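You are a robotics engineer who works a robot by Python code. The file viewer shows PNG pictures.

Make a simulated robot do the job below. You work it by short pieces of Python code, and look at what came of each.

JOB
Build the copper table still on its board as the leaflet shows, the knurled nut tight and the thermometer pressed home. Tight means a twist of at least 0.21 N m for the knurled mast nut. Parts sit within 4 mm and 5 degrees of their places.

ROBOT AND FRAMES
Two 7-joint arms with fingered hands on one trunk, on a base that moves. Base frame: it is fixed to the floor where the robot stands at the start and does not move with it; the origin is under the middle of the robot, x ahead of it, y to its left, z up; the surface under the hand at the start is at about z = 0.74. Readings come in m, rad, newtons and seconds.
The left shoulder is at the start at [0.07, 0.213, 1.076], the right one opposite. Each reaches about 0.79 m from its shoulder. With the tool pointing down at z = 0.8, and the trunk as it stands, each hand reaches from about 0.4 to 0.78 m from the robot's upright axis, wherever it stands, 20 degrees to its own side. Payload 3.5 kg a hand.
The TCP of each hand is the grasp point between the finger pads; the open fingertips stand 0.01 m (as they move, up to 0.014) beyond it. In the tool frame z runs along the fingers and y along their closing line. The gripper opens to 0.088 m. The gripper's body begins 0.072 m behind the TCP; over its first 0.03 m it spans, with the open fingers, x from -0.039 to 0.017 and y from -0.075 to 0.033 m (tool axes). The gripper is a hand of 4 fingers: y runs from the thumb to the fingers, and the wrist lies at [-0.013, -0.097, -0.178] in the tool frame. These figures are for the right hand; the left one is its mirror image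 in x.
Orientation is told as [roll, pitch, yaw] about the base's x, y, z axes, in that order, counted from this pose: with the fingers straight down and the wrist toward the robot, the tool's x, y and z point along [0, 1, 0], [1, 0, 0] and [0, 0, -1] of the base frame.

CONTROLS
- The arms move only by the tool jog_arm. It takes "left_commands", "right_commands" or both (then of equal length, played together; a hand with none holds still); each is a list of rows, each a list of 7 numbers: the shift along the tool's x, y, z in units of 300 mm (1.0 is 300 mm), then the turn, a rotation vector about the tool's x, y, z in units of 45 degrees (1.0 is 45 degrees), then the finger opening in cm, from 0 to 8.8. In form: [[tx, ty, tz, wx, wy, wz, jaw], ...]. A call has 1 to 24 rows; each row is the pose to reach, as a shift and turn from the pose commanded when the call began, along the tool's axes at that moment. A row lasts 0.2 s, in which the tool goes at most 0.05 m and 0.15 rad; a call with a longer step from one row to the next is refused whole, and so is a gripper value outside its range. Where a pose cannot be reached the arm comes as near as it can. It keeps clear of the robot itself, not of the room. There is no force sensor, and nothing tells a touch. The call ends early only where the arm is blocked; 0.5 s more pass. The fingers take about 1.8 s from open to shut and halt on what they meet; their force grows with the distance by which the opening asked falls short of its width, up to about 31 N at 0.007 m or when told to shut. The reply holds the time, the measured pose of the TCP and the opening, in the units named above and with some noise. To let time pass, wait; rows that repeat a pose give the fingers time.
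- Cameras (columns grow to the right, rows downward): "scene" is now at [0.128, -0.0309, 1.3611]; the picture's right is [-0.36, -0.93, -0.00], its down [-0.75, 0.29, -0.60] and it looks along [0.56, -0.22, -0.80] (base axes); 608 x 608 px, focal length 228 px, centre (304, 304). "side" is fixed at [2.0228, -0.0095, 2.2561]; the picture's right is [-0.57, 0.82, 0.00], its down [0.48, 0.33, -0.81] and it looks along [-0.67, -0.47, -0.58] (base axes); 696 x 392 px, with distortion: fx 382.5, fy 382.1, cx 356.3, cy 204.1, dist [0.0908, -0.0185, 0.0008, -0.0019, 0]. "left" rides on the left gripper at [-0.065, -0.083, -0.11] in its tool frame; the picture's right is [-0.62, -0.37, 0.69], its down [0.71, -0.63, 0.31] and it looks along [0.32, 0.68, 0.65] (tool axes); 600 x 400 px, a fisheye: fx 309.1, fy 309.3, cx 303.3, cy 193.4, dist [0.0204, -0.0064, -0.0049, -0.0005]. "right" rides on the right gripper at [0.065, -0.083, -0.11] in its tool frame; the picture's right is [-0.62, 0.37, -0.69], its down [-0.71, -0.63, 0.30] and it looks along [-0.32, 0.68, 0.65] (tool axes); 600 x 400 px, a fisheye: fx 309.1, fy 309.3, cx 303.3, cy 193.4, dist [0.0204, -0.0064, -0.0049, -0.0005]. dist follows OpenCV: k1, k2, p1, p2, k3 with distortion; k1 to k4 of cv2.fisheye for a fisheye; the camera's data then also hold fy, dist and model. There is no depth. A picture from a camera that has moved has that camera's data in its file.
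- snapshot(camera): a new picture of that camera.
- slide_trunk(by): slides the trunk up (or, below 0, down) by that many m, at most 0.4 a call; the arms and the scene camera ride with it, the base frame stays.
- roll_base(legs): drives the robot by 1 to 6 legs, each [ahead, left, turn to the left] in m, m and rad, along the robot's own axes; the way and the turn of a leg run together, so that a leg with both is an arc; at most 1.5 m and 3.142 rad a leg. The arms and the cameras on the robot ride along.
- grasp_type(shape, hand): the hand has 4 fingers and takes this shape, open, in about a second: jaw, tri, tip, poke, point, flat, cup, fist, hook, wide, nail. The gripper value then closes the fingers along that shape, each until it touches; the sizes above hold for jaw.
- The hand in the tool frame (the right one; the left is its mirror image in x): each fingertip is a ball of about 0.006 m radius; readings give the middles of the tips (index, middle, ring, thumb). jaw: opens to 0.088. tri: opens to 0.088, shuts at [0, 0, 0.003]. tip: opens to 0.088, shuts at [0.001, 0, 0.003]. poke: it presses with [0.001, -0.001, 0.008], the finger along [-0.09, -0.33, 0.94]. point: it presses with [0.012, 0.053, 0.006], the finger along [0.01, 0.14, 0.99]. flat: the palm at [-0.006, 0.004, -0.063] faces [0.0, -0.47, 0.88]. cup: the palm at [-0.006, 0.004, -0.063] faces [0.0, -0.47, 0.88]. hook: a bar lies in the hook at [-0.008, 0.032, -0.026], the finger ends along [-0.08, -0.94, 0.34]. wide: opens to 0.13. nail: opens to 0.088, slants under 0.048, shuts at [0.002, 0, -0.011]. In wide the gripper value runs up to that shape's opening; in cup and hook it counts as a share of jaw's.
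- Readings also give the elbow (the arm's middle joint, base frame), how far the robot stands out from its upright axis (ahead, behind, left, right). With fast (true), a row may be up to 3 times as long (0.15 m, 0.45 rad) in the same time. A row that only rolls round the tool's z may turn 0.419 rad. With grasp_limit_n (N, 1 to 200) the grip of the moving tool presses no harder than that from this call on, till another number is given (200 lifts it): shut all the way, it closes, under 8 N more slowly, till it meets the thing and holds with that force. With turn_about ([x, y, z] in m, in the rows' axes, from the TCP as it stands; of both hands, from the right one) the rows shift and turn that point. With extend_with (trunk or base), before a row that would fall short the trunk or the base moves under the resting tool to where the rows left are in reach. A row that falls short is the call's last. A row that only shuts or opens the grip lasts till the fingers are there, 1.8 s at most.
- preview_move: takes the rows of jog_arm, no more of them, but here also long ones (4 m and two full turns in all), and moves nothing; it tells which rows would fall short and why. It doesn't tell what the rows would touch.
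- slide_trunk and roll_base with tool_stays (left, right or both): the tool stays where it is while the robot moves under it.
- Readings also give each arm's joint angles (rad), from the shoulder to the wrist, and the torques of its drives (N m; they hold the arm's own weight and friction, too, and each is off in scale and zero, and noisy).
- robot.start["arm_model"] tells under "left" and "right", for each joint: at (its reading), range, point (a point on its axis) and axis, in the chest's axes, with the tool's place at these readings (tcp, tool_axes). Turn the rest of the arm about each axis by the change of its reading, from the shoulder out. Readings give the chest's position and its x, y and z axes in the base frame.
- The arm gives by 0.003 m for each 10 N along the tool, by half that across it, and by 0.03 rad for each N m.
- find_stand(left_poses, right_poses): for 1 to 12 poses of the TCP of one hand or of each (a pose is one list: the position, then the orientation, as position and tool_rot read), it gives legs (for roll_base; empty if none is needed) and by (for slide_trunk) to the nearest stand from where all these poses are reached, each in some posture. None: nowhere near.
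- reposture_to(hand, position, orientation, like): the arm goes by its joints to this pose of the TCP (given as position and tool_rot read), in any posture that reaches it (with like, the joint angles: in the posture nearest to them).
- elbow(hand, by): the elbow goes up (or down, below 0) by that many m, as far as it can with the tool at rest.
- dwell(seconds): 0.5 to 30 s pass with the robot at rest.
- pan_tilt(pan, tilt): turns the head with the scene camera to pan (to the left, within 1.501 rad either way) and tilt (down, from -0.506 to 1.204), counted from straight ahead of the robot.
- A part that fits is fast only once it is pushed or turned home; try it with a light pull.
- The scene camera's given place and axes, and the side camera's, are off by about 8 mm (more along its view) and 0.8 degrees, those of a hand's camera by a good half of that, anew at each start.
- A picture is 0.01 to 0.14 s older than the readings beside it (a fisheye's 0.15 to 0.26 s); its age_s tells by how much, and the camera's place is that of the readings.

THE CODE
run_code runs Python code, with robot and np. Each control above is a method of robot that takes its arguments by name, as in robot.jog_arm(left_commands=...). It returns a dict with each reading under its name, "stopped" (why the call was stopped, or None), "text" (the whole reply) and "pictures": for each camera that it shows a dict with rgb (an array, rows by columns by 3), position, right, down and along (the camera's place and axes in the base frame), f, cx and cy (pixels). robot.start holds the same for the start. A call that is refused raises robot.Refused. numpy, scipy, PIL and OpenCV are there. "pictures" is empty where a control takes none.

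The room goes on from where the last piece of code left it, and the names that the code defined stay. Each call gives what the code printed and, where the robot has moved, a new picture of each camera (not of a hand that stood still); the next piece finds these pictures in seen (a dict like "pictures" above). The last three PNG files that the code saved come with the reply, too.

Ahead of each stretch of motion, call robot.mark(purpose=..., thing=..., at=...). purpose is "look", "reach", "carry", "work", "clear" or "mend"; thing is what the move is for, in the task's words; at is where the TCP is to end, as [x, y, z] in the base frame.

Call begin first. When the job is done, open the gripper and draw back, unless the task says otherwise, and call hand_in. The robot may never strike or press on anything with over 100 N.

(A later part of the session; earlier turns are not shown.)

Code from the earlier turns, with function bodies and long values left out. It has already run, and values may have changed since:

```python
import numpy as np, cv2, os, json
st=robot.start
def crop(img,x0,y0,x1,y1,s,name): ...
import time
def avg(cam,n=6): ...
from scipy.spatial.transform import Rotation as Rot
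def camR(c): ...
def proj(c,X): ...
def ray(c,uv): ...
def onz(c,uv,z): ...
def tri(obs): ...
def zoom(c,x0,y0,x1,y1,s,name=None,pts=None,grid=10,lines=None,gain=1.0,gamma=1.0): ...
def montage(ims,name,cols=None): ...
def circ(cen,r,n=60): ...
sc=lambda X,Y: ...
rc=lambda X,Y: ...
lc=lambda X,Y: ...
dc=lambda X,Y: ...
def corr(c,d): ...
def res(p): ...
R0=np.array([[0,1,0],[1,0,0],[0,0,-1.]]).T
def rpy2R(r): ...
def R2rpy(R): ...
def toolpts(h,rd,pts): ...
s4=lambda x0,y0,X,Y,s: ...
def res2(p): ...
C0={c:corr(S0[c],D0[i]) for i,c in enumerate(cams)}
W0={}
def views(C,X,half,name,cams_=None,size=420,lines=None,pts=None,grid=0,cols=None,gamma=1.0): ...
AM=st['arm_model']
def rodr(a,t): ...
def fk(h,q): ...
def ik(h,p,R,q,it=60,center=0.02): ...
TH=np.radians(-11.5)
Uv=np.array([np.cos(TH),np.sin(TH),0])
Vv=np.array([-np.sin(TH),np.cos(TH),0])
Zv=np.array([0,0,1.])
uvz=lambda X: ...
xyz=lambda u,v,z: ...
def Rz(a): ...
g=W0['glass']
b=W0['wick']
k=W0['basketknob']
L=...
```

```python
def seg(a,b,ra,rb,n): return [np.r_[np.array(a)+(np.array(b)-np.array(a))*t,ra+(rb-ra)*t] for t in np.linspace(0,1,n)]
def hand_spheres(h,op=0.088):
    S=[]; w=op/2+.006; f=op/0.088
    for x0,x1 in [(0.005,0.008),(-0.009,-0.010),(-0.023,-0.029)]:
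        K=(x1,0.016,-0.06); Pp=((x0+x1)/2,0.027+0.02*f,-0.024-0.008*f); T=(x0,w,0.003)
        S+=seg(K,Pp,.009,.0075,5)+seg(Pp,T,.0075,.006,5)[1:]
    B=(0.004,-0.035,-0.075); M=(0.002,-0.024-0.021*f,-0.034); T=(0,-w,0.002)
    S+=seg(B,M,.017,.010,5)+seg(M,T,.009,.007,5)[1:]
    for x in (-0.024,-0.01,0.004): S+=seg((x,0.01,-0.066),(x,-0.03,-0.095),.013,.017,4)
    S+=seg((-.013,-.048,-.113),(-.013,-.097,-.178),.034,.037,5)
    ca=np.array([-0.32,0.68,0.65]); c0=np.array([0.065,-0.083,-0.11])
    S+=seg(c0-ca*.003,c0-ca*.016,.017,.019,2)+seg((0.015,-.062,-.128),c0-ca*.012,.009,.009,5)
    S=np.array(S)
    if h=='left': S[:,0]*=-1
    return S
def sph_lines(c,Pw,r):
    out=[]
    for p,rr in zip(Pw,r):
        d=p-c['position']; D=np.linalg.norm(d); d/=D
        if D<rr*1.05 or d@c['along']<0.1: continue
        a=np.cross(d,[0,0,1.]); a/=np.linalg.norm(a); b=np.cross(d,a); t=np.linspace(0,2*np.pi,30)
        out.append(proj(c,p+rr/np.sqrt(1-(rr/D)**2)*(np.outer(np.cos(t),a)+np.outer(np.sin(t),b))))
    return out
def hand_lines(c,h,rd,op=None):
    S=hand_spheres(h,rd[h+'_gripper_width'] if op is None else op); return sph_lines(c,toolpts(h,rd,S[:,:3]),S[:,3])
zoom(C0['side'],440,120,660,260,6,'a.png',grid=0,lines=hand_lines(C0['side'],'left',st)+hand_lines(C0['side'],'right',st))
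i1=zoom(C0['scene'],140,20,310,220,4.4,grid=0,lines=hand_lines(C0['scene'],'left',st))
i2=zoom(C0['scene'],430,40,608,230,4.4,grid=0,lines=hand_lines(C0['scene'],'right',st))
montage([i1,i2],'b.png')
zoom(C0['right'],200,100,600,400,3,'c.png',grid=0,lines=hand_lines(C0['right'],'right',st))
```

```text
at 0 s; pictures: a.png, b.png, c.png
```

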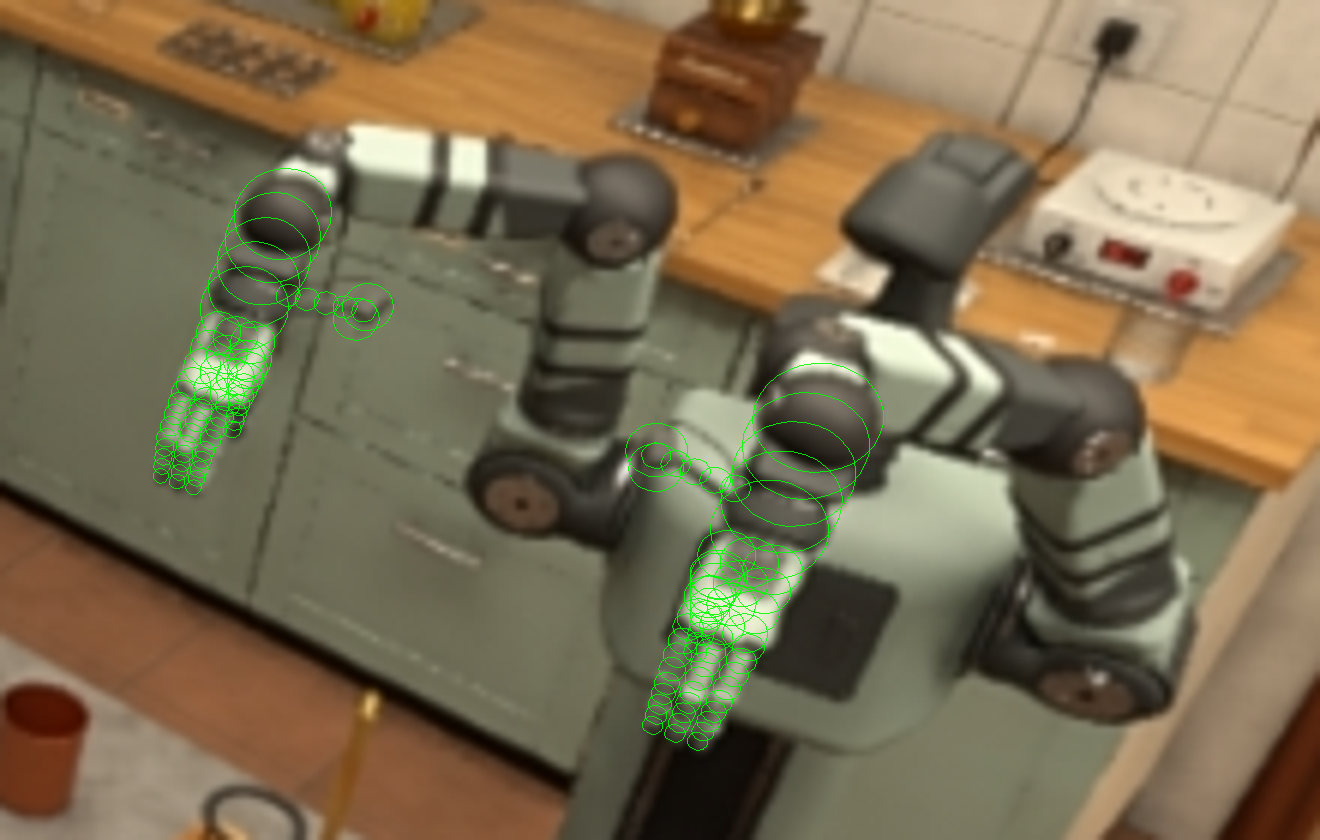

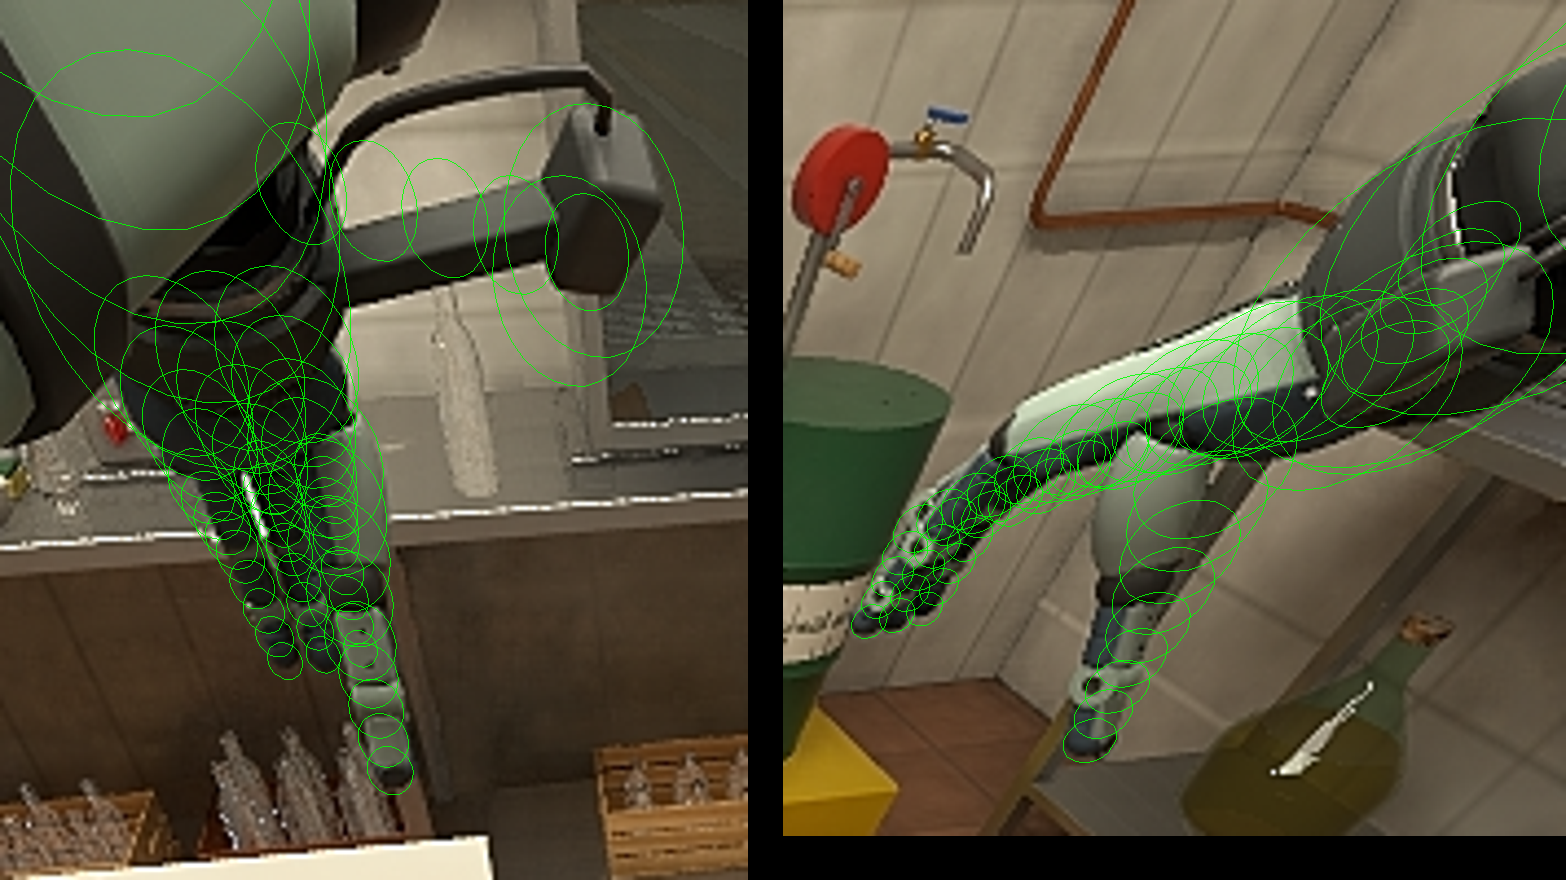

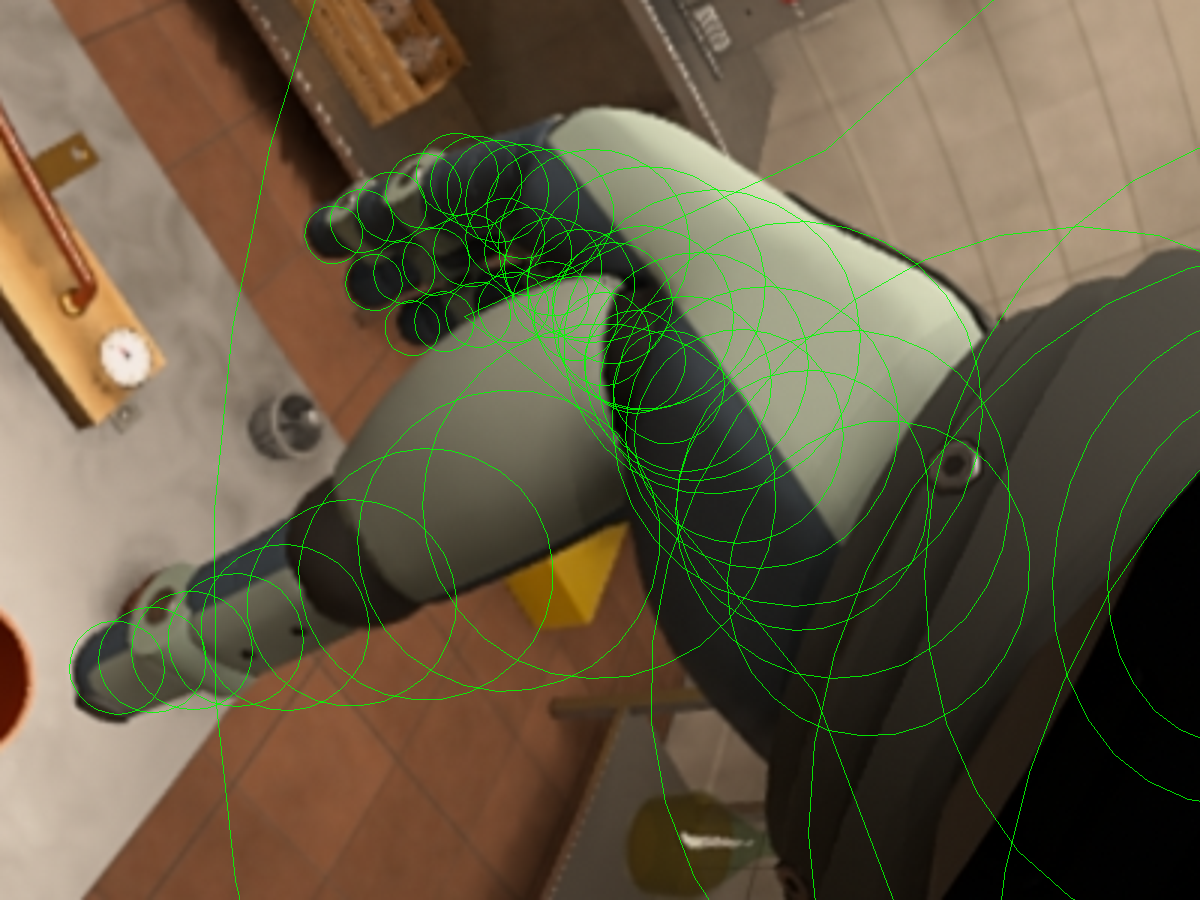

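```python
Rr=rpy2R(st['right_tool_rot']); pr0=np.array(st['right_position'])
for nm,a,b in [('mcp',(1003,445),(530,150)),('pip',(922,550),(425,190)),('dip',(884,600),(362,215)),('tb',(1145,450),(625,385)),('tm',(1125,585),(345,555)),('tip',(1098,688),(178,635))]:
    X,r=tri([(C0['scene'],s4(430,40,a[0]-783,a[1],4.4)),(C0['right'],s4(200,100,*b,3))]); print(nm,np.round((X-pr0)@Rr,4),r)
c=W0['coiltop']
L=[circ(c,.011),circ(c-[0,0,.022],.011),circ(np.r_[c[:2],.85],.033),circ(np.r_[c[:2],.785],.033)]
views(C0,c-[0,0,.08],.11,'a.png',size=700,lines=L,cols=2)
print(tri([(C0['left'],s4(230,100,637,72,5)),(C0['scene'],(250.3,209.6)),(C0['side'],dc(667,401))]))
for nm,o in {'leaf_tr':[(C0['left'],s4(230,100,637,72,5)),(C0['scene'],(250.3,209.6)),(C0['side'],dc(667,401))],'leaf_br':[(C0['left'],lc(385,828)),(C0['right'],rc(316,171))],'leaf_back':[(C0['left'],lc(241,571)),(C0['right'],rc(563,108)),(C0['side'],dc(588,600))],
 'rack_nl':[(C0['left'],lc(462,640)),(C0['right'],rc(465,237)),(C0['scene'],sc(190,349))],'rack_fr':[(C0['left'],lc(828,157)),(C0['right'],rc(892,703))]}.items():
    X,r=tri(o); print(nm,np.round(uvz(X),4),r)
zoom(C0['side'],500,170,660,330,6,'b.png',grid=10)
```

```text
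mcp [ 0.0165  0.0215 -0.0638] [array([-0.2,  2.5]), array([ 5.6, -4.6])]
pip [ 0.0093  0.0394 -0.0285] [array([-0. , -0.4]), array([-0.9,  0.9])]
dip [ 0.0071  0.0469 -0.0076] [array([-0.1, -0.5]), array([-0.8,  1. ])]
tb [-0.0033 -0.0098 -0.0708] [array([0., 1.]), array([ 2.5, -2.4])]
tm [ 0.0049 -0.0346 -0.0423] [array([1.2, 1. ]), array([ 1.8, -5.7])]
tip [ 0.0035 -0.0449 -0.0143] [array([0.9, 0.4]), array([ 0.6, -3.1])]
(array([ 0.7702095 , -0.0983318 ,  1.00557799]), [array([0.2, 0. ]), array([-0.2, -0.1]), array([-0.1, -0. ])])
leaf_tr [0.7744 0.0572 1.0056] [array([0.2, 0. ]), array([-0.2, -0.1]), array([-0.1, -0. ])]
leaf_br [0.6245 0.0621 0.7468] [array([-0. , -0.1]), array([-0.1,  0. ])]
leaf_back [0.8131 0.0579 0.7452] [array([-0.7,  0.1]), array([-0.3,  0.3]), array([-0.2, -0.2])]
rack_nl [ 0.6793 -0.0265  0.7675] [array([-0.9, -0. ]), array([-0.6,  0.3]), array([ 0.4, -0.1])]
rack_fr [ 0.759  -0.4029  0.7656] [array([-0.1, -0.3]), array([-0.3,  0.1])]
at 0 s; pictures: a.png, b.png
```

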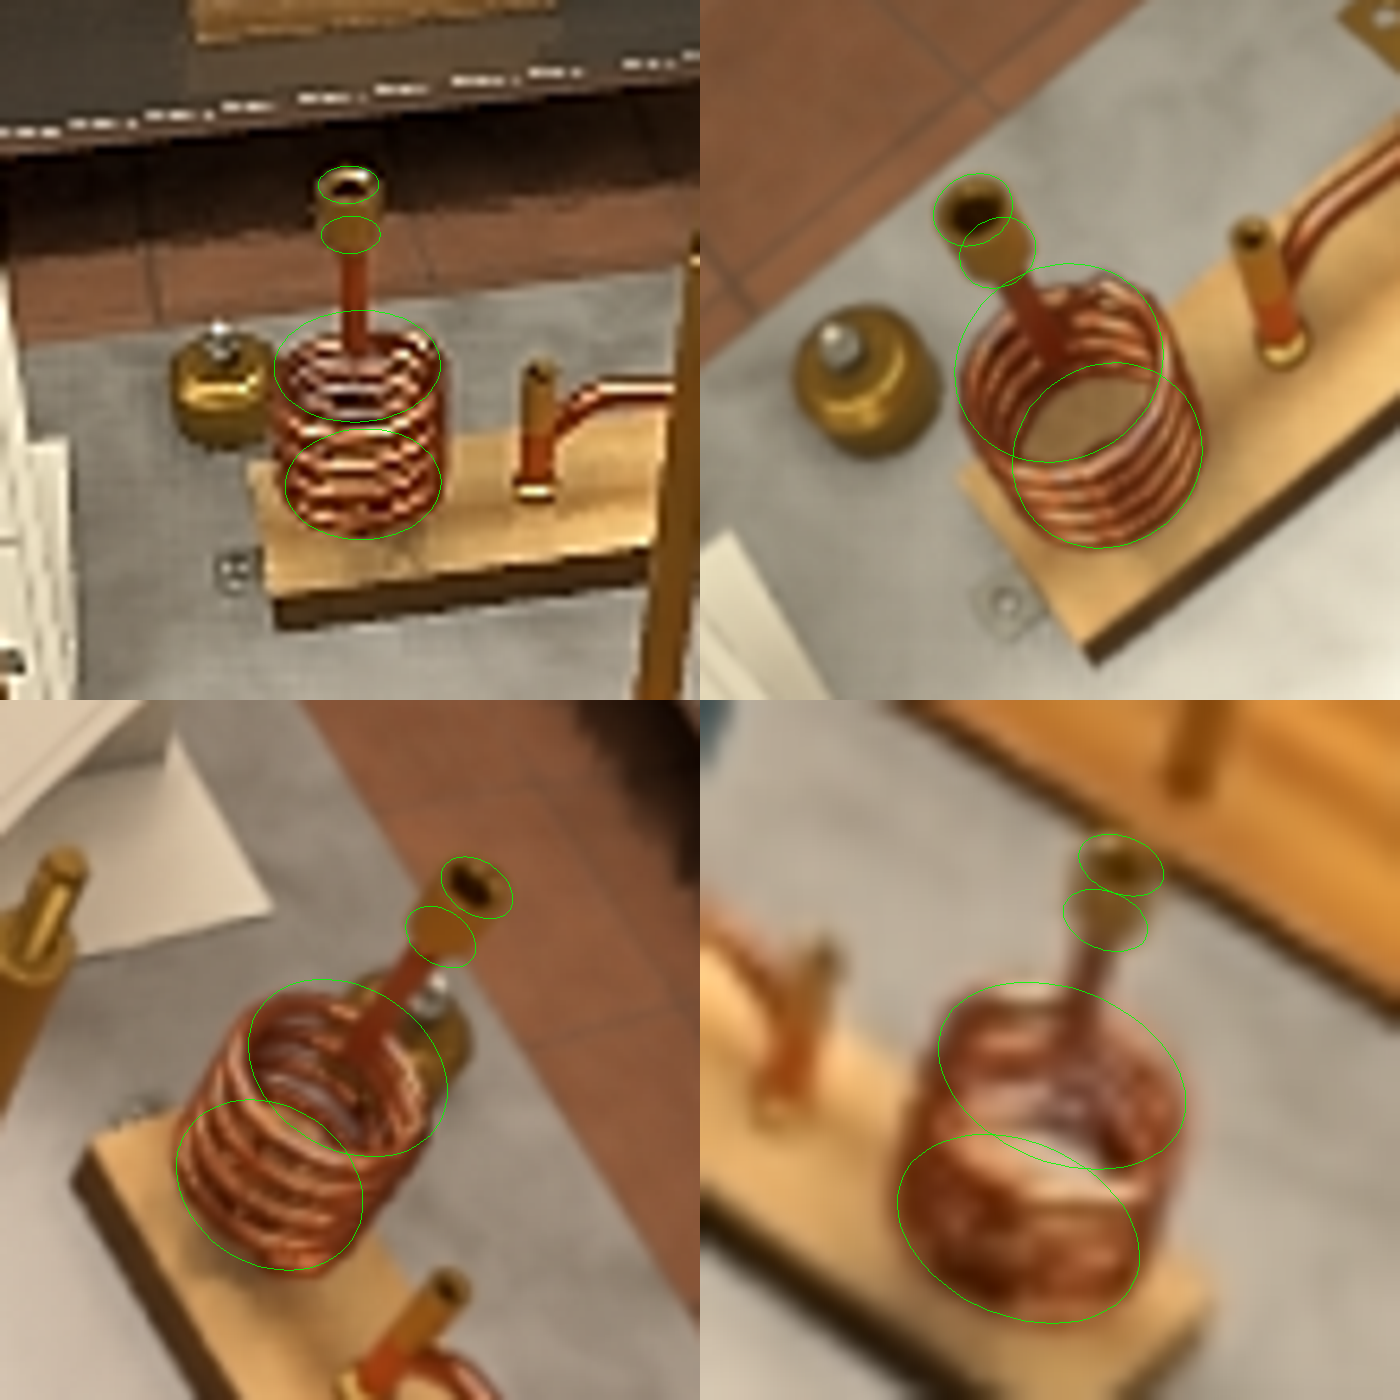

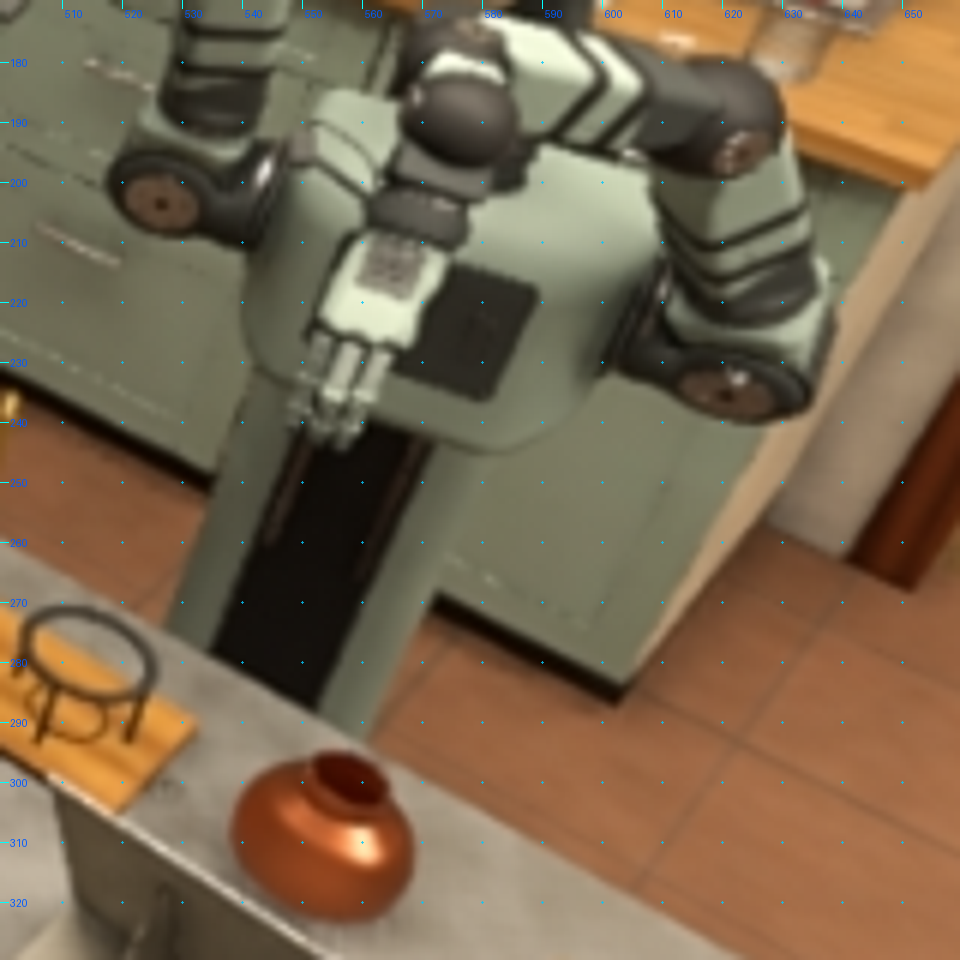

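```python
def ony(c,uv,y):
    d=ray(c,uv)[0]; return c['position']+d*(y-c['position'][1])/d[1]
print('chest bottom',ony(C0['side'],(564,240),0),'panel',ony(C0['side'],(573,222),0),'col',ony(C0['side'],(545,282),0),ony(C0['side'],(558,250),0))
print('base front',onz(C0['scene'],(303,440),.2),onz(C0['scene'],(303,440),.3))
def hand_spheres(h,op=0.088):
    S=[]; w=op/2+.006; f=op/0.088
    for x0,x1 in [(0.005,0.009),(-0.009,-0.010),(-0.023,-0.029)]:
        K=(x1,0.021,-0.062); Pp=((x0+x1)/2,0.026+0.016*f,-0.024-0.004*f); T=(x0,w,0.003)
        S+=seg(K,Pp,.009,.0075,5)+seg(Pp,T,.0075,.006,5)[1:]
    B=(0.0,-0.014,-0.072); M=(0.003,-0.018-0.018*f,-0.038); T=(0,-w,0.002)
    S+=seg(B,M,.016,.010,5)+seg(M,T,.008,.007,6)[1:]
    for x in (-0.024,-0.01,0.004): S+=seg((x,0.016,-0.068),(x,-0.03,-0.1),.013,.02,4)
    S+=seg((-.013,-.048,-.113),(-.013,-.097,-.178),.033,.036,5)
    ca=np.array([-0.32,0.68,0.65]); c0=np.array([0.065,-0.083,-0.11])
    S+=seg(c0-ca*.006,c0-ca*.014,.016,.017,2)+seg((0.015,-.056,-.116),c0-ca*.012,.009,.009,5)
    S=np.array(S)
    if h=='left': S[:,0]*=-1
    return S
ZT=0.744; ZB=0.756
# obstacles in table coordinates (u,v,z)
def cyl(u,v,r,z0,z1): return ('cyl',np.array([u,v]),r,z0,z1)
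def box(lo,hi): return ('box',np.array(lo),np.array(hi))
def cap(a,b,r): return ('cap',np.array(a,float),np.array(b,float),r)
def ring(u,v,r0,r1,z0,z1): return ('ring',np.array([u,v]),r0,r1,z0,z1)
ENV={'table':[box((.297,-.62,.66),(.90,.51,ZT))],'board':[box((.387,-.293,ZT),(.533,.044,ZB))],'mast':[cyl(.509,-.135,.008,ZB,1.073)],
'ringL':[ring(.459,-.035,.043,.054,.823,.829)]+[cyl(.459+a,-.035+b,.003,ZB,.823) for a,b in[(0,.05),(0,-.05),(.05,0)]],
'ringR':[ring(.459,-.219,.034,.045,.843,.849)]+[cyl(.459+a,-.219+b,.003,ZB,.843) for a,b in[(0,.04),(0,-.04),(.04,0)]],
'leaf':[('leaf',),box((.62,.058,ZT),(.815,.48,ZT+.004)),box((.70,.12,ZT),(.80,.42,.9))],'rack':[box((.679,-.403,ZT),(.759,-.026,.767))],
'coil':[cyl(.72,-.069,.034,.767,.85),cyl(.72,-.069,.005,.85,.92),cyl(.72,-.069,.0115,.912,.935)],
'pipe':[cyl(.72,-.143,.008,.767,.836),cap((.72,-.15,.8),(.72,-.33,.8),.008),box((.72,-.26,.8),(.78,-.232,.81))],
'thermo':[cyl(.719,-.378,.019,.767,.788)],'burner':[cyl(.82,-.021,.026,ZT,.776)],'basket':[cyl(.826,-.509,.025,ZT,.776)],
'head':[cyl(.634,-.543,.043,ZT,.81),cyl(.634,-.543,.011,.81,.841)],'cooler':[cyl(.472,-.431,.043,ZT,.849)],'pot':[cyl(.458,.17,.064,ZT,.83),cyl(.458,.17,.03,.83,.851)],
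'glass':[cyl(.6,-.266,.021,ZT,.798)],'nut':[cyl(.424,.341,.015,ZT,.756)]}
def sdf(o,P):
    k=o[0]
    def d2(a,b): return np.hypot(np.maximum(a,0),np.maximum(b,0))+np.minimum(np.maximum(a,b),0)
    if k=='cyl': return d2(np.linalg.norm(P[:,:2]-o[1],axis=1)-o[2],np.maximum(o[3]-P[:,2],P[:,2]-o[4]))
    if k=='ring':
        r=np.linalg.norm(P[:,:2]-o[1],axis=1); return d2(np.maximum(o[2]-r,r-o[3]),np.maximum(o[4]-P[:,2],P[:,2]-o[5]))
    if k=='box':
        q=np.maximum(o[1]-P,P-o[2]); return np.linalg.norm(np.maximum(q,0),axis=1)+np.minimum(q.max(1),0)
    if k=='cap':
        ab=o[2]-o[1]; t=np.clip((P-o[1])@ab/(ab@ab),0,1); return np.linalg.norm(P-o[1]-t[:,None]*ab,axis=1)-o[3]
    if k=='leaf':
        a=np.array([.6245,.747]); ab=np.array([.15,.259]); Q=P[:,[0,2]]; t=np.clip((Q-a)@ab/(ab@ab),0,1)
        return d2(np.linalg.norm(Q-a-t[:,None]*ab,axis=1)-.003,np.maximum(.057-P[:,1],P[:,1]-.48))
MT=np.stack([Uv,Vv,Zv],1)   # table->base
def clear(Pw,r,skip=(),each=False):
    P=Pw@MT; out={k:min((sdf(o,P)-r).min() for o in L) for k,L in ENV.items() if k not in skip}
    if each: return {k:round(v,3) for k,v in out.items() if v<0.035}
    k=min(out,key=out.get); return out[k],k
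def hand_clear(h,p,R,op,skip=(),each=False):
    S=hand_spheres(h,op); return clear(p+S[:,:3]@R.T,S[:,3],skip,each)
def Rt(psi,tx=0,ty=0):
    # yaw psi (deg) in the table frame, then tilts about tool x and y
    return Rz(TH+np.radians(psi))@R0@Rot.from_rotvec([np.radians(tx),0,0]).as_matrix()@Rot.from_rotvec([0,np.radians(ty),0]).as_matrix()
pb=xyz(.82,-.021,.789)
for h in ['right','left']:
  for ty in (-15,0,15):
    for tx in (0,-8,8):
        print(h,'ty',ty,'tx',tx,' '.join('%d:%d%s'%(psi,hand_clear(h,pb,Rt(psi,tx,ty),.03,['burner'])[0]*1000,hand_clear(h,pb,Rt(psi,tx,ty),.03,['burner'])[1][0]) for psi in range(-40,111,10)),np.round(uvz(Rt(0,tx,ty)@[-.013*(1 if h=='right' else -1),-.097,-.178]),3))
```

```text
chest bottom [1.18793317 0.         1.67234046] panel [1.37171106 0.         1.84313704] col [8.53922603e-01 8.67361738e-19 1.24162236e+00] [0.54041572 0.         1.15977361]
base front [ 0.25884565 -0.05543048  0.2       ] [ 0.24753699 -0.05313234  0.3       ]
right ty -15 tx 0 -40:-24l -30:-35l -20:-21l -10:-4l 0:0l 10:-14l 20:0l 30:-9c 40:-17c 50:-17c 60:-8c 70:-6c 80:1c 90:16c 100:24c 110:34t [-0.097  0.034  0.175]
right ty -15 tx -8 -40:-32l -30:-31l -20:-21l -10:-3l 0:-4l 10:-17l 20:-6c 30:-25c 40:-34c 50:-29c 60:-10c 70:-3c 80:2c 90:9c 100:21p 110:33t [-0.12   0.034  0.16 ]
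right ty -15 tx 8 -40:-12l -30:-18l -20:-13l -10:-3l 0:5l 10:-7l 20:-4l 30:12c 40:6c 50:3c 60:5c 70:-3c 80:-11c 90:5c 100:22c 110:31t [-0.072  0.034  0.187]
right ty 0 tx 0 -40:-8l -30:7l -20:13l -10:0l 0:-6l 10:-12c 20:-14c 30:-8c 40:3c 50:-2c 60:-15c 70:-11c 80:6c 90:24c 100:36t 110:36t [-0.097 -0.013  0.178]
right ty 0 tx -8 -40:-15l -30:1l -20:8l -10:-6l 0:-11c 10:-29c 20:-32c 30:-24c 40:-6c 50:-3c 60:-9c 70:4c 80:23c 90:33t 100:33t 110:33t [-0.121 -0.013  0.163]
right ty 0 tx 8 -40:6l -30:17l -20:22l -10:9l 0:0l 10:6l 20:10c 30:14c 40:20c 50:6c 60:-10c 70:-19c 80:-5c 90:12c 100:29c 110:33t [-0.071 -0.013  0.19 ]
right ty 15 tx 0 -40:11c -30:-3c -20:-19c -10:-28c 0:-26c 10:-12c 20:4c 30:4c 40:-11c 50:-15c 60:-2c 70:14c 80:30t 90:30t 100:30t 110:30t [-0.097 -0.059  0.169]
right ty 15 tx -8 -40:10c -30:1l -20:-13c -10:-31c 0:-38c 10:-22c 20:-2c 30:0c 40:-12c 50:-12c 60:4c 70:22c 80:33t 90:33t 100:33t 110:33t [-0.12  -0.059  0.153]
right ty 15 tx 8 -40:5c -30:-4c -20:-10c -10:-10c 0:-3c 10:7c 20:20c 30:18c 40:6c 50:1c 60:3c 70:13c 80:26c 90:27t 100:27t 110:27t [-0.073 -0.059  0.18 ]
left ty -15 tx 0 -40:-7l -30:-22l -20:-36l -10:-28l 0:-14c 10:-12c 20:2c 30:6c 40:-10c 50:-25c 60:-28c 70:-21c 80:-5c 90:9c 100:16c 110:18c [-0.097  0.059  0.169]
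left ty -15 tx -8 -40:-14l -30:-31l -20:-30l -10:-29l 0:-11c 10:-15c 20:-2c 30:0c 40:-19c 50:-37c 60:-33c 70:-16c 80:1c 90:9c 100:13c 110:18c [-0.12   0.059  0.153]
left ty -15 tx 8 -40:3l -30:-10l -20:-22l -10:-28l 0:-16l 10:-1l 20:13l 30:22c 40:8c 50:-2c 60:-9c 70:-11c 80:-5c 90:4c 100:15c 110:19c [-0.073  0.059  0.18 ]
left ty 0 tx 0 -40:-30l -30:-17l -20:-9c -10:-17c 0:-5c 10:4c 20:-6c 30:-13c 40:-13c 50:-5c 60:6c 70:18c 80:31c 90:36t 100:36t 110:35r [-0.097  0.013  0.178]
left ty 0 tx -8 -40:-32l -30:-21l -20:-5l -10:-8c 0:-6c 10:-3c 20:-22c 30:-32c 40:-31c 50:-13c 60:3c 70:19c 80:28c 90:33t 100:33t 110:33t [-0.121  0.013  0.163]
left ty 0 tx 8 -40:-11l -30:-4l -20:-18c -10:-12c 0:4c 10:21c 20:14c 30:10c 40:9c 50:12c 60:18c 70:24c 80:32c 90:33t 100:33t 110:33t [-0.071  0.013  0.19 ]
left ty 15 tx 0 -40:9l -30:3c -20:-7c -10:-7c 0:-16c 10:-18c 20:-11c 30:1c 40:16c 50:30c 60:34t 70:34t 80:34t 90:34t 100:34t 110:34t [-0.097 -0.034  0.175]
left ty 15 tx -8 -40:-1l -30:2c -20:-1c -10:-7c 0:-27c 10:-34c 20:-27c 30:-8c 40:8c 50:25c 60:33t 70:33t 80:33t 90:33t 100:33t 110:33t [-0.12  -0.034  0.16 ]
left ty 15 tx 8 -40:7c -30:-9c -20:-5c -10:6c 0:3c 10:5c 20:11c 30:20c 40:30c 50:31t 60:31t 70:31t 80:31t 90:31t 100:31t 110:31t [-0.072 -0.034  0.187]
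at 0 s; pictures: none, as the robot has not moved
```

```python
def symm(c,a,b):
    da=ray(c,a)[0]; db=ray(c,b)[0]; p=c['position']
    ka=da[1]/da[0]; kb=db[1]/db[0]; dx=-2*p[1]/(ka+kb); return np.round([p[0]+dx,p[1]+ka*dx,p[2]+da[2]/da[0]*dx],3)
def symm2(c,a,b):
    da=ray(c,a)[0]; db=ray(c,b)[0]; p=c['position']
    A=np.array([[da[0],-db[0]],[da[1],db[1]],[da[2],-db[2]]]); t=np.linalg.lstsq(A,np.array([0,-2*p[1],0]),rcond=None)[0]; return np.round(p+da*t[0],3),np.round(p+db*t[1],3)
c=C0['side']
for x in (0.0,0.05,0.1,0.15):
    f=lambda uv:np.round((c['position']+ray(c,uv)[0]*(x-c['position'][0])/ray(c,uv)[0][0])[1:],3)
    print(x,'strip',f((535,278)),f((553,287)),'col',f((528,274)),f((561,292)),'panel',f((581,236)),f((589,217.5)),'chestbot',f((550,234)),f((583,245)))
d=ray(C0['scene'],[(385,446),(340,455),(300,478),(430,462)]); print(d, C0['scene']['position'])
print(robot.find_stand(right_poses=[list(pb)+list(R2rpy(Rt(90,0,-15)))]))
print(robot.find_stand(left_poses=[list(pb)+list(R2rpy(Rt(45,0,15)))]))
print(robot.find_stand(right_poses=[list(pb)+list(R2rpy(Rt(-20,5,0)))]))
```

```text
0.0 strip [-0.051  0.497] [0.053 0.486] col [-0.094  0.506] [0.1   0.474] panel [0.074 0.9  ] [0.071 1.024] chestbot [-0.063  0.845] [0.099 0.849]
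0.05 strip [-0.05   0.541] [0.051 0.53 ] col [-0.092  0.549] [0.097 0.518] panel [0.072 0.933] [0.069 1.055] chestbot [-0.062  0.88 ] [0.097 0.884]
0.1 strip [-0.049  0.584] [0.05  0.574] col [-0.09   0.592] [0.095 0.562] panel [0.07  0.967] [0.067 1.085] chestbot [-0.061  0.915] [0.094 0.919]
0.15 strip [-0.048  0.628] [0.048 0.618] col [-0.088  0.636] [0.092 0.606] panel [0.068 1.001] [0.066 1.116] chestbot [-0.059  0.95 ] [0.092 0.953]
[[-0.0134481  -0.28852015 -0.95737938]
 [ 0.02018041 -0.13149175 -0.99111184]
 [ 0.00964158  0.02723512 -0.99958256]
 [-0.1037707  -0.38841255 -0.91562401]] [ 0.126835   -0.02860331  1.36734117]
{'stopped': None, 'text': 'legs: [[0.225, 0.0, 0.0]]\nby: 0.0', 'legs': [[0.225, 0.0, 0.0]], 'by': 0.0, 'pictures': {}}
{'stopped': None, 'text': 'legs: [[0.225, -0.225, 0.0], [0.0, 0.0, -0.262]]\nby: 0.0', 'legs': [[0.225, -0.225, 0.0], [0.0, 0.0, -0.262]], 'by': 0.0, 'pictures': {}}
{'stopped': None, 'text': 'legs: [[0.225, 0.0, 0.0]]\nby: 0.0', 'legs': [[0.225, 0.0, 0.0]], 'by': 0.0, 'pictures': {}}
at 0 s; pictures: scene, side
```

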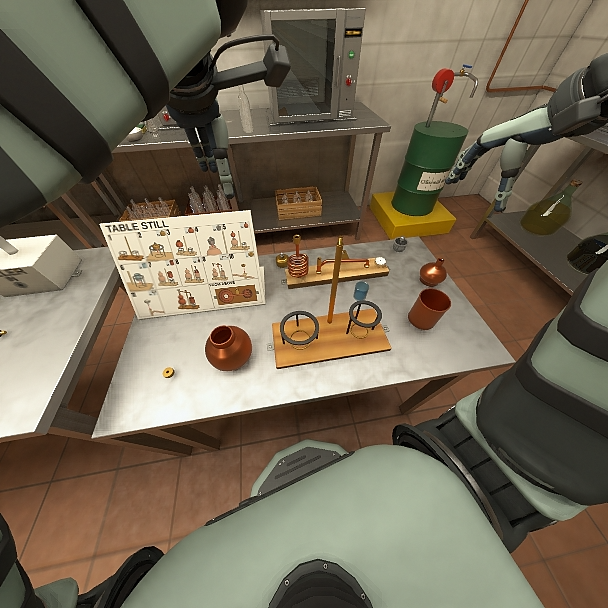

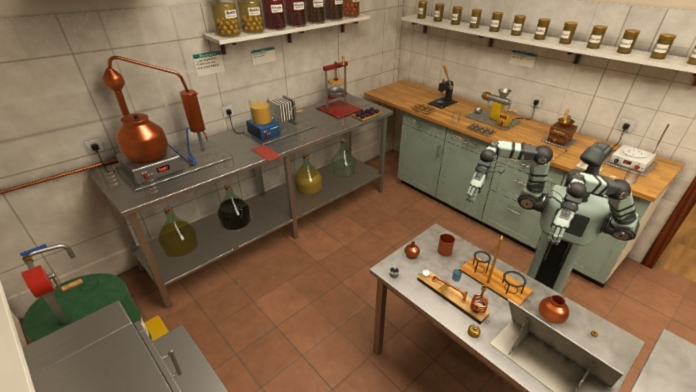

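```python
def chest_of(bu,bv,bh,dz=0): return xyz(bu,bv,1.076+dz),Rz(TH+np.radians(bh))
def arm_spheres(h,q,cp,cR):
    t,Rt_,Ps,As=fk(h,q); W=cp+Ps@cR.T
    S=seg(W[1],W[3],.062,.047,8)+seg(W[3],W[4],.047,.042,7)+seg(W[4],W[5],.042,.036,3)
    return np.array(S),W
def arm_clear(h,q,cp,cR,skip=(),each=False):
    S,W=arm_spheres(h,q,cp,cR); return clear(S[:,:3],S[:,3],skip,each)
QS={'left':np.array([1.2,.3,.8,1.,.8,-.6,-.3]),'right':np.array([1.2,.3,-.8,1.,-.8,-.6,0.])}
def ikw(h,p,R,cp,cR,q=None,**k): return ik(h,cR.T@(p-cp),cR.T@R,QS[h] if q is None else q,**k)
def margin(h,q): return np.min(np.r_[q-AM[h]['lim'][:,0],AM[h]['lim'][:,1]-q])
t0=time.time(); out=[]
for h,oris in [('left',[(45,0,15),(55,0,15),(40,4,15),(70,0,0),(10,8,0)]),('right',[(90,0,-15),(90,0,0),(-22,0,0),(-25,5,0)])]:
  for o in oris:
    R=Rt(*o); hc=hand_clear(h,pb,R,.025,['burner'])[0]; best=[]
    for bu in (.14,.2):
      for bv in (-.35,-.25,-.15,-.05,.05,.15):
        for bh in (-15,0,15):
          for dz in (0,.1):
            cp,cR=chest_of(bu,bv,bh,dz)
            sh=cp+cR@AM[h]['P'][1]; wr=pb+R@[-.013*(1 if h=='right' else -1),-.097,-.178]
            if np.linalg.norm(sh-wr)>.59: continue
            q,e=ikw(h,pb,R,cp,cR,it=40)
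            if e<.001: best.append((round(arm_clear(h,q,cp,cR)[0],3),arm_clear(h,q,cp,cR)[1],bu,bv,bh,dz,round(margin(h,q),2),np.round(q,2).tolist()))
    best.sort(reverse=True); print(h,o,round(hc,3))
    for b in best[:6]: print('   ',b)
print(time.time()-t0)
```

```text
left (45, 0, 15) 0.024
    (np.float64(0.03), 'coil', 0.2, -0.05, -15, 0, np.float64(0.09), [1.7, -0.31, 0.23, 0.71, 1.23, -0.63, 0.35])
    (np.float64(0.03), 'coil', 0.2, -0.15, -15, 0.1, np.float64(0.24), [1.53, 0.03, 0.58, 0.82, 1.23, -0.09, 0.29])
    (np.float64(0.03), 'coil', 0.2, -0.15, -15, 0, np.float64(0.33), [1.89, 0.0, 0.38, 1.17, 1.14, -0.31, 0.44])
    (np.float64(0.03), 'coil', 0.2, -0.25, -15, 0.1, np.float64(0.33), [1.62, 0.33, 0.6, 1.07, 1.14, 0.09, 0.24])
    (np.float64(0.03), 'coil', 0.2, -0.25, -15, 0, np.float64(0.24), [1.91, 0.36, 0.55, 1.3, 1.23, 0.0, 0.26])
    (np.float64(0.03), 'coil', 0.2, -0.35, -15, 0.1, np.float64(0.44), [1.64, 0.58, 0.6, 1.12, 1.03, 0.2, 0.05])
left (55, 0, 15) 0.035
    (np.float64(0.046), 'coil', 0.2, -0.15, -15, 0, np.float64(0.31), [1.84, -0.09, 0.24, 1.03, 1.13, -0.54, 0.54])
    (np.float64(0.046), 'coil', 0.2, -0.25, -15, 0.1, np.float64(0.27), [1.56, 0.24, 0.56, 0.88, 1.2, -0.07, 0.31])
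    (np.float64(0.044), 'mast', 0.2, -0.15, -15, 0.1, np.float64(0.24), [1.44, -0.1, 0.33, 0.55, 1.23, -0.43, 0.36])
    (np.float64(0.039), 'mast', 0.2, -0.35, -15, 0.1, np.float64(0.36), [1.59, 0.49, 0.58, 0.96, 1.11, 0.05, 0.16])
    (np.float64(0.019), 'mast', 0.2, -0.25, -15, 0, np.float64(0.34), [1.91, 0.2, 0.32, 1.21, 1.13, -0.28, 0.44])
    (np.float64(0.002), 'mast', 0.14, -0.15, -15, 0, np.float64(0.21), [1.56, -0.19, -0.31, 0.48, 0.82, -1.05, 0.58])
left (40, 4, 15) 0.023
    (np.float64(0.029), 'coil', 0.2, -0.05, -15, 0, np.float64(0.17), [1.77, -0.23, 0.35, 0.82, 1.18, -0.53, 0.3])
    (np.float64(0.029), 'coil', 0.2, -0.15, 0, 0, np.float64(0.03), [1.69, -0.37, 0.23, 0.63, 1.07, -0.6, 0.15])
    (np.float64(0.029), 'coil', 0.2, -0.15, -15, 0.1, np.float64(0.3), [1.58, 0.1, 0.61, 0.91, 1.16, -0.06, 0.21])
    (np.float64(0.029), 'coil', 0.2, -0.15, -15, 0, np.float64(0.25), [1.87, 0.13, 0.56, 1.17, 1.22, -0.18, 0.25])
    (np.float64(0.029), 'coil', 0.2, -0.25, 0, 0, np.float64(0.3), [1.76, -0.02, 0.59, 0.86, 1.16, -0.19, -0.05])
    (np.float64(0.029), 'coil', 0.2, -0.25, -15, 0.1, np.float64(0.39), [1.64, 0.39, 0.62, 1.12, 1.08, 0.1, 0.12])
left (70, 0, 0) 0.019
    (np.float64(0.028), 'coil', 0.2, -0.05, -15, 0, np.float64(0.11), [1.73, -0.29, 0.25, 0.75, 1.24, -0.68, 0.85])
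    (np.float64(0.028), 'coil', 0.2, -0.15, -15, 0.1, np.float64(0.17), [1.52, 0.08, 0.68, 0.8, 1.3, -0.07, 0.73])
    (np.float64(0.028), 'coil', 0.2, -0.15, -15, 0, np.float64(0.27), [1.88, 0.04, 0.44, 1.17, 1.2, -0.34, 0.9])
    (np.float64(0.028), 'coil', 0.2, -0.25, -15, 0.1, np.float64(0.25), [1.59, 0.38, 0.7, 1.06, 1.21, 0.09, 0.68])
    (np.float64(0.028), 'coil', 0.2, -0.25, -15, 0, np.float64(0.24), [1.93, 0.36, 0.51, 1.32, 1.22, -0.09, 0.76])
    (np.float64(0.028), 'coil', 0.2, -0.35, -15, 0.1, np.float64(0.24), [1.5, 0.71, 1.02, 1.05, 1.23, 0.38, 0.35])
left (10, 8, 0) 0.022
    (np.float64(0.026), 'coil', 0.2, 0.05, -15, 0.1, np.float64(0.35), [1.54, -0.05, 0.83, 0.85, 0.92, 0.07, -0.07])
    (np.float64(0.026), 'coil', 0.2, 0.05, -15, 0, np.float64(0.41), [1.78, 0.02, 0.91, 1.06, 1.06, 0.01, -0.03])
    (np.float64(0.026), 'coil', 0.2, -0.05, 0, 0.1, np.float64(0.23), [1.51, -0.17, 0.8, 0.74, 0.81, -0.0, -0.27])
    (np.float64(0.026), 'coil', 0.2, -0.05, 0, 0, np.float64(0.31), [1.77, -0.09, 0.9, 0.98, 0.95, -0.04, -0.23])
    (np.float64(0.026), 'coil', 0.2, -0.05, -15, 0.1, np.float64(0.62), [1.63, 0.29, 0.84, 1.24, 0.84, 0.23, -0.11])
    (np.float64(0.026), 'coil', 0.2, -0.05, -15, 0, np.float64(0.35), [1.77, 0.4, 1.08, 1.37, 1.12, 0.24, -0.16])
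right (90, 0, -15) 0.016
    (np.float64(0.041), 'coil', 0.2, 0.15, 15, 0.1, np.float64(0.27), [1.57, 0.33, -0.55, 0.91, -1.19, -0.07, -1.16])
    (np.float64(0.041), 'coil', 0.2, 0.05, 15, 0.1, np.float64(0.57), [1.67, 0.19, -0.29, 1.1, -0.9, -0.13, -1.24])
    (np.float64(0.041), 'coil', 0.2, -0.05, 15, 0.1, np.float64(0.43), [1.66, 0.02, -0.17, 1.04, -0.73, -0.12, -1.12])
    (np.float64(0.041), 'coil', 0.2, -0.05, 0, 0, np.float64(0.3), [1.79, -0.1, 0.27, 0.91, -0.43, -0.51, -1.26])
    (np.float64(0.041), 'coil', 0.2, -0.15, 15, 0.1, np.float64(0.37), [1.58, -0.03, 0.22, 0.85, -0.36, -0.3, -1.22])
    (np.float64(0.041), 'coil', 0.2, -0.15, 15, 0, np.float64(0.38), [1.88, -0.02, 0.21, 1.11, -0.37, -0.32, -1.16])
right (90, 0, 0) 0.025
    (np.float64(0.077), 'coil', 0.2, -0.15, 15, 0, np.float64(0.42), [1.69, 0.02, 0.34, 0.7, -0.41, -0.77, -1.0])
    (np.float64(0.039), 'mast', 0.2, -0.05, 15, 0.1, np.float64(0.51), [1.44, 0.15, 0.1, 0.54, -0.75, -0.67, -0.93])
    (np.float64(0.023), 'mast', 0.2, -0.05, 15, 0, np.float64(0.52), [1.79, 0.12, -0.05, 0.89, -0.85, -0.6, -0.84])
    (np.float64(0.021), 'mast', 0.2, 0.05, 15, 0.1, np.float64(0.64), [1.5, 0.34, 0.06, 0.69, -0.83, -0.68, -1.07])
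    (np.float64(0.01), 'mast', 0.2, 0.15, 15, 0.1, np.float64(0.47), [1.38, 0.54, 0.18, 0.51, -0.93, -0.89, -1.12])
    (np.float64(-0.007), 'mast', 0.2, 0.15, 15, 0, np.float64(0.29), [1.75, 0.49, -0.22, 0.78, -1.18, -0.74, -0.91])
right (-22, 0, 0) 0.017
    (np.float64(0.021), 'leaf', 0.2, 0.15, 15, 0.1, np.float64(0.23), [1.81, -0.17, -0.38, 1.57, 0.04, 0.21, 0.82])
    (np.float64(0.021), 'leaf', 0.2, 0.15, 15, 0, np.float64(0.32), [2.14, -0.08, -0.25, 1.75, 0.12, 0.12, 0.63])
    (np.float64(0.021), 'leaf', 0.2, 0.15, 0, 0.1, np.float64(0.23), [1.77, -0.18, 0.06, 1.26, 0.35, 0.06, 0.48])
    (np.float64(0.021), 'leaf', 0.2, 0.15, 0, 0, np.float64(0.24), [2.06, -0.16, 0.11, 1.46, 0.35, -0.03, 0.45])
    (np.float64(0.021), 'leaf', 0.2, 0.15, -15, 0.1, np.float64(0.09), [1.53, -0.32, 0.44, 0.72, 0.61, -0.06, -0.01])
    (np.float64(0.021), 'leaf', 0.2, 0.15, -15, 0, np.float64(0.13), [1.86, -0.28, 0.5, 1.02, 0.64, -0.13, 0.08])
right (-25, 5, 0) 0.02
    (np.float64(0.02), 'leaf', 0.2, 0.15, 15, 0.1, np.float64(0.24), [1.8, -0.16, -0.42, 1.51, -0.04, 0.08, 0.85])
    (np.float64(0.02), 'leaf', 0.2, 0.15, 15, 0, np.float64(0.23), [2.1, -0.17, -0.4, 1.69, -0.07, -0.02, 0.74])
    (np.float64(0.02), 'leaf', 0.2, 0.15, 0, 0.1, np.float64(0.22), [1.76, -0.18, 0.03, 1.18, 0.31, -0.1, 0.51])
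    (np.float64(0.02), 'leaf', 0.2, 0.15, 0, 0, np.float64(0.24), [2.05, -0.16, 0.08, 1.38, 0.32, -0.18, 0.48])
    (np.float64(0.02), 'leaf', 0.2, 0.15, -15, 0.1, np.float64(0.03), [1.47, -0.37, 0.33, 0.54, 0.61, -0.3, 0.04])
    (np.float64(0.02), 'leaf', 0.2, 0.15, -15, 0, np.float64(0.09), [1.83, -0.31, 0.44, 0.89, 0.64, -0.31, 0.1])
7.307753562927246
at 0 s; pictures: none, as the robot has not moved
```

```python
def self_clear(h,q):
    t,R,Ps,As=fk(h,q); S=hand_spheres(h,.05); P=t+S[:,:3]@R.T; r=S[:,3]
    A=np.array(seg(Ps[3],Ps[4],.047,.042,6)+seg(Ps[4],Ps[5],.042,.036,3)); P=np.r_[P,A[:,:3]]; r=np.r_[r,A[:,3]]
    return min((sdf(box((-.15,-.15,-.15),(.135,.15,.1)),P)-r).min(),(sdf(box((-.05,-.07,.1),(.15,.07,.36)),P)-r).min(),(sdf(box((-.15,-.1,-1),(.0,.1,0)),P)-r).min())
def Rside(head,alpha,h='right'):
    # tool z: heading 'head' (table frame), alpha below the horizontal; index finger on top
    a=np.radians(alpha); z=np.array([np.cos(a),0,-np.sin(a)]); up=np.array([np.sin(a),0,np.cos(a)])
    x=up if h=='right' else -up; y=np.cross(z,x); return Rz(TH+np.radians(head))@np.stack([x,y,z],1)
def best_ik(h,p,R,cp,cR,n=4):
    rs=np.random.RandomState(0); b=None
    for i in range(n):
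        q0=QS[h] if i==0 else rs.uniform(AM[h]['lim'][:,0]*.7,AM[h]['lim'][:,1]*.7)
        q,e=ikw(h,p,R,cp,cR,q0,it=40)
        if e<.001 and (b is None or margin(h,q)>margin(h,b)): b=q
        if b is not None and margin(h,b)>.25: break
    return b
POSES={'burner_in':('left',(.459,-.035,.8),Rt(0,0,15)),'pot':('left',(.458,.17,.84),Rt(0)),'pot_in':('left',(.459,-.035,.93),Rt(0)),
'basket':('right',(.826,-.509,.79),Rt(0)),'basket_inR':('right',(.459,-.035,.95),Rt(40)),'head':('right',(.634,-.543,.83),Rt(0)),'head_in':('right',(.459,-.035,1.02),Rt(40)),
'glass':('right',(.6,-.266,.778),Rside(55,29)),'glass_pre':('right',(.385,-.219,.80),Rside(0,29)),'glass_in':('right',(.459,-.219,.79),Rside(0,29)),
'cooler':('right',(.472,-.431,.84),Rt(0)),'cooler_in':('right',(.459,-.219,.95),Rt(0)),'coilL':('left',(.72,-.069,.925),Rt(0)),'coil_inL':('left',(.459,-.219,1.15),Rt(-30)),
'pipe':('right',(.72,-.22,.80),Rt(0)),'pipe_in':('right',(.459,-.11,1.06),Rt(0)),'thermo':('right',(.719,-.378,.785),Rt(0)),'nut':('left',(.424,.341,.75),Rt(0))}
t0=time.time()
for B in [(0.0,-.17,0,0),(0.07,-.17,0,0),(0.07,-.17,0,.1),(.13,-.2,0,0.05)]:
    cp,cR=chest_of(*B); print(B)
    for k,(h,p,R) in POSES.items():
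        q=best_ik(h,xyz(*p),R,cp,cR)
        print('  ',k,None if q is None else (round(margin(h,q),2),round(self_clear(h,q),3),np.round(q,2).tolist()))
print(time.time()-t0)
```

```text
(0.0, -0.17, 0, 0)
   burner_in None
   pot None
   pot_in None
   basket None
   basket_inR None
   head (np.float64(0.41), np.float64(0.187), [1.89, 0.01, -0.86, 1.18, -0.81, 0.06, 0.28])
   head_in None
   glass (np.float64(0.48), np.float64(0.191), [1.85, 0.08, 0.1, 1.72, -0.39, 0.96, 0.69])
   glass_pre None
   glass_in None
   cooler None
   cooler_in None
   coilL (np.float64(0.31), np.float64(0.173), [1.84, -0.09, 0.8, 0.46, 0.85, -0.41, -0.71])
   coil_inL (np.float64(0.25), np.float64(0.102), [2.5, 0.14, 1.44, 1.44, 1.22, -0.43, -0.6])
   pipe (np.float64(0.12), np.float64(0.17), [1.65, -0.28, 0.07, 0.5, 0.23, -0.51, 0.09])
   pipe_in None
   thermo (np.float64(0.36), np.float64(0.187), [1.75, -0.05, -0.22, 0.78, -0.18, -0.32, 0.2])
   nut (np.float64(0.51), np.float64(0.314), [0.65, 1.64, 2.05, 1.69, 0.49, 0.04, -1.52])
(0.07, -0.17, 0, 0)
   burner_in None
   pot None
   pot_in None
   basket None
   basket_inR None
   head (np.float64(0.43), np.float64(0.172), [2.1, 0.03, -0.72, 1.6, -0.73, 0.14, -0.05])
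   head_in None
   glass (np.float64(0.36), np.float64(0.182), [1.86, -0.04, -0.05, 1.97, -0.69, 1.2, 0.56])
   glass_pre None
   glass_in None
   cooler None
   cooler_in None
   coilL (np.float64(0.37), np.float64(0.192), [1.92, 0.26, 1.25, 1.16, 1.09, 0.11, -0.65])
   coil_inL (np.float64(0.25), np.float64(0.052), [2.6, 0.22, 1.52, 1.71, 1.22, -0.45, -0.37])
   pipe (np.float64(0.19), np.float64(0.158), [1.98, -0.21, 0.29, 1.19, 0.33, -0.12, 0.1])
   pipe_in None
   thermo (np.float64(0.31), np.float64(0.169), [1.99, -0.09, -0.19, 1.34, -0.16, -0.01, 0.13])
   nut (np.float64(0.1), np.float64(0.134), [0.81, -0.0, -1.53, 1.87, 0.52, 1.9, 2.03])
(0.07, -0.17, 0, 0.1)
   burner_in (np.float64(0.28), np.float64(0.106), [0.29, 0.57, 2.28, 2.18, 0.49, 1.7, -1.83])
   pot None
   pot_in None
   basket None
   basket_inR None
   head (np.float64(0.45), np.float64(0.195), [1.82, 0.05, -0.69, 1.46, -0.69, 0.31, 0.02])
   head_in None
   glass (np.float64(0.39), np.float64(0.187), [1.52, -0.01, -0.03, 1.63, -0.7, 1.2, 0.52])
   glass_pre None
   glass_in None
   cooler None
   cooler_in None
   coilL (np.float64(0.54), np.float64(0.204), [1.74, 0.27, 1.18, 1.18, 0.92, 0.24, -0.65])
   coil_inL (np.float64(0.26), np.float64(0.073), [2.38, 0.24, 1.55, 1.99, 1.21, -0.16, -0.19])
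   pipe (np.float64(0.2), np.float64(0.174), [1.67, -0.2, 0.32, 0.96, 0.37, -0.03, -0.01])
   pipe_in None
   thermo (np.float64(0.27), np.float64(0.183), [1.69, -0.13, -0.29, 1.11, -0.19, 0.07, 0.24])
   nut (np.float64(0.58), np.float64(0.313), [0.21, 1.62, 1.99, 1.66, -0.01, 0.05, -1.55])
(0.13, -0.2, 0, 0.05)
   burner_in None
   pot None
   pot_in None
   basket (np.float64(0.46), np.float64(0.199), [1.6, 0.06, -0.61, 0.7, -0.53, -0.13, 0.42])
   basket_inR None
   head (np.float64(0.38), np.float64(0.17), [2.06, -0.02, -0.67, 1.88, -0.73, 0.39, -0.18])
   head_in None
   glass (np.float64(0.19), np.float64(0.158), [1.6, -0.21, -0.16, 1.94, -1.13, 1.46, 0.26])
   glass_pre None
   glass_in None
   cooler None
   cooler_in None
   coilL (np.float64(0.26), np.float64(0.225), [1.75, 0.52, 1.45, 1.57, 1.21, 0.4, -0.57])
   coil_inL None
   pipe (np.float64(0.19), np.float64(0.16), [1.93, -0.21, 0.46, 1.39, 0.5, 0.12, 0.13])
   pipe_in None
   thermo (np.float64(0.27), np.float64(0.167), [1.99, -0.13, -0.07, 1.58, -0.04, 0.23, 0.13])
   nut (np.float64(0.66), np.float64(0.305), [1.24, 1.9, 1.14, 1.79, 0.19, -0.06, -1.72])
10.101620197296143
at 0 s; pictures: none, as the robot has not moved
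```

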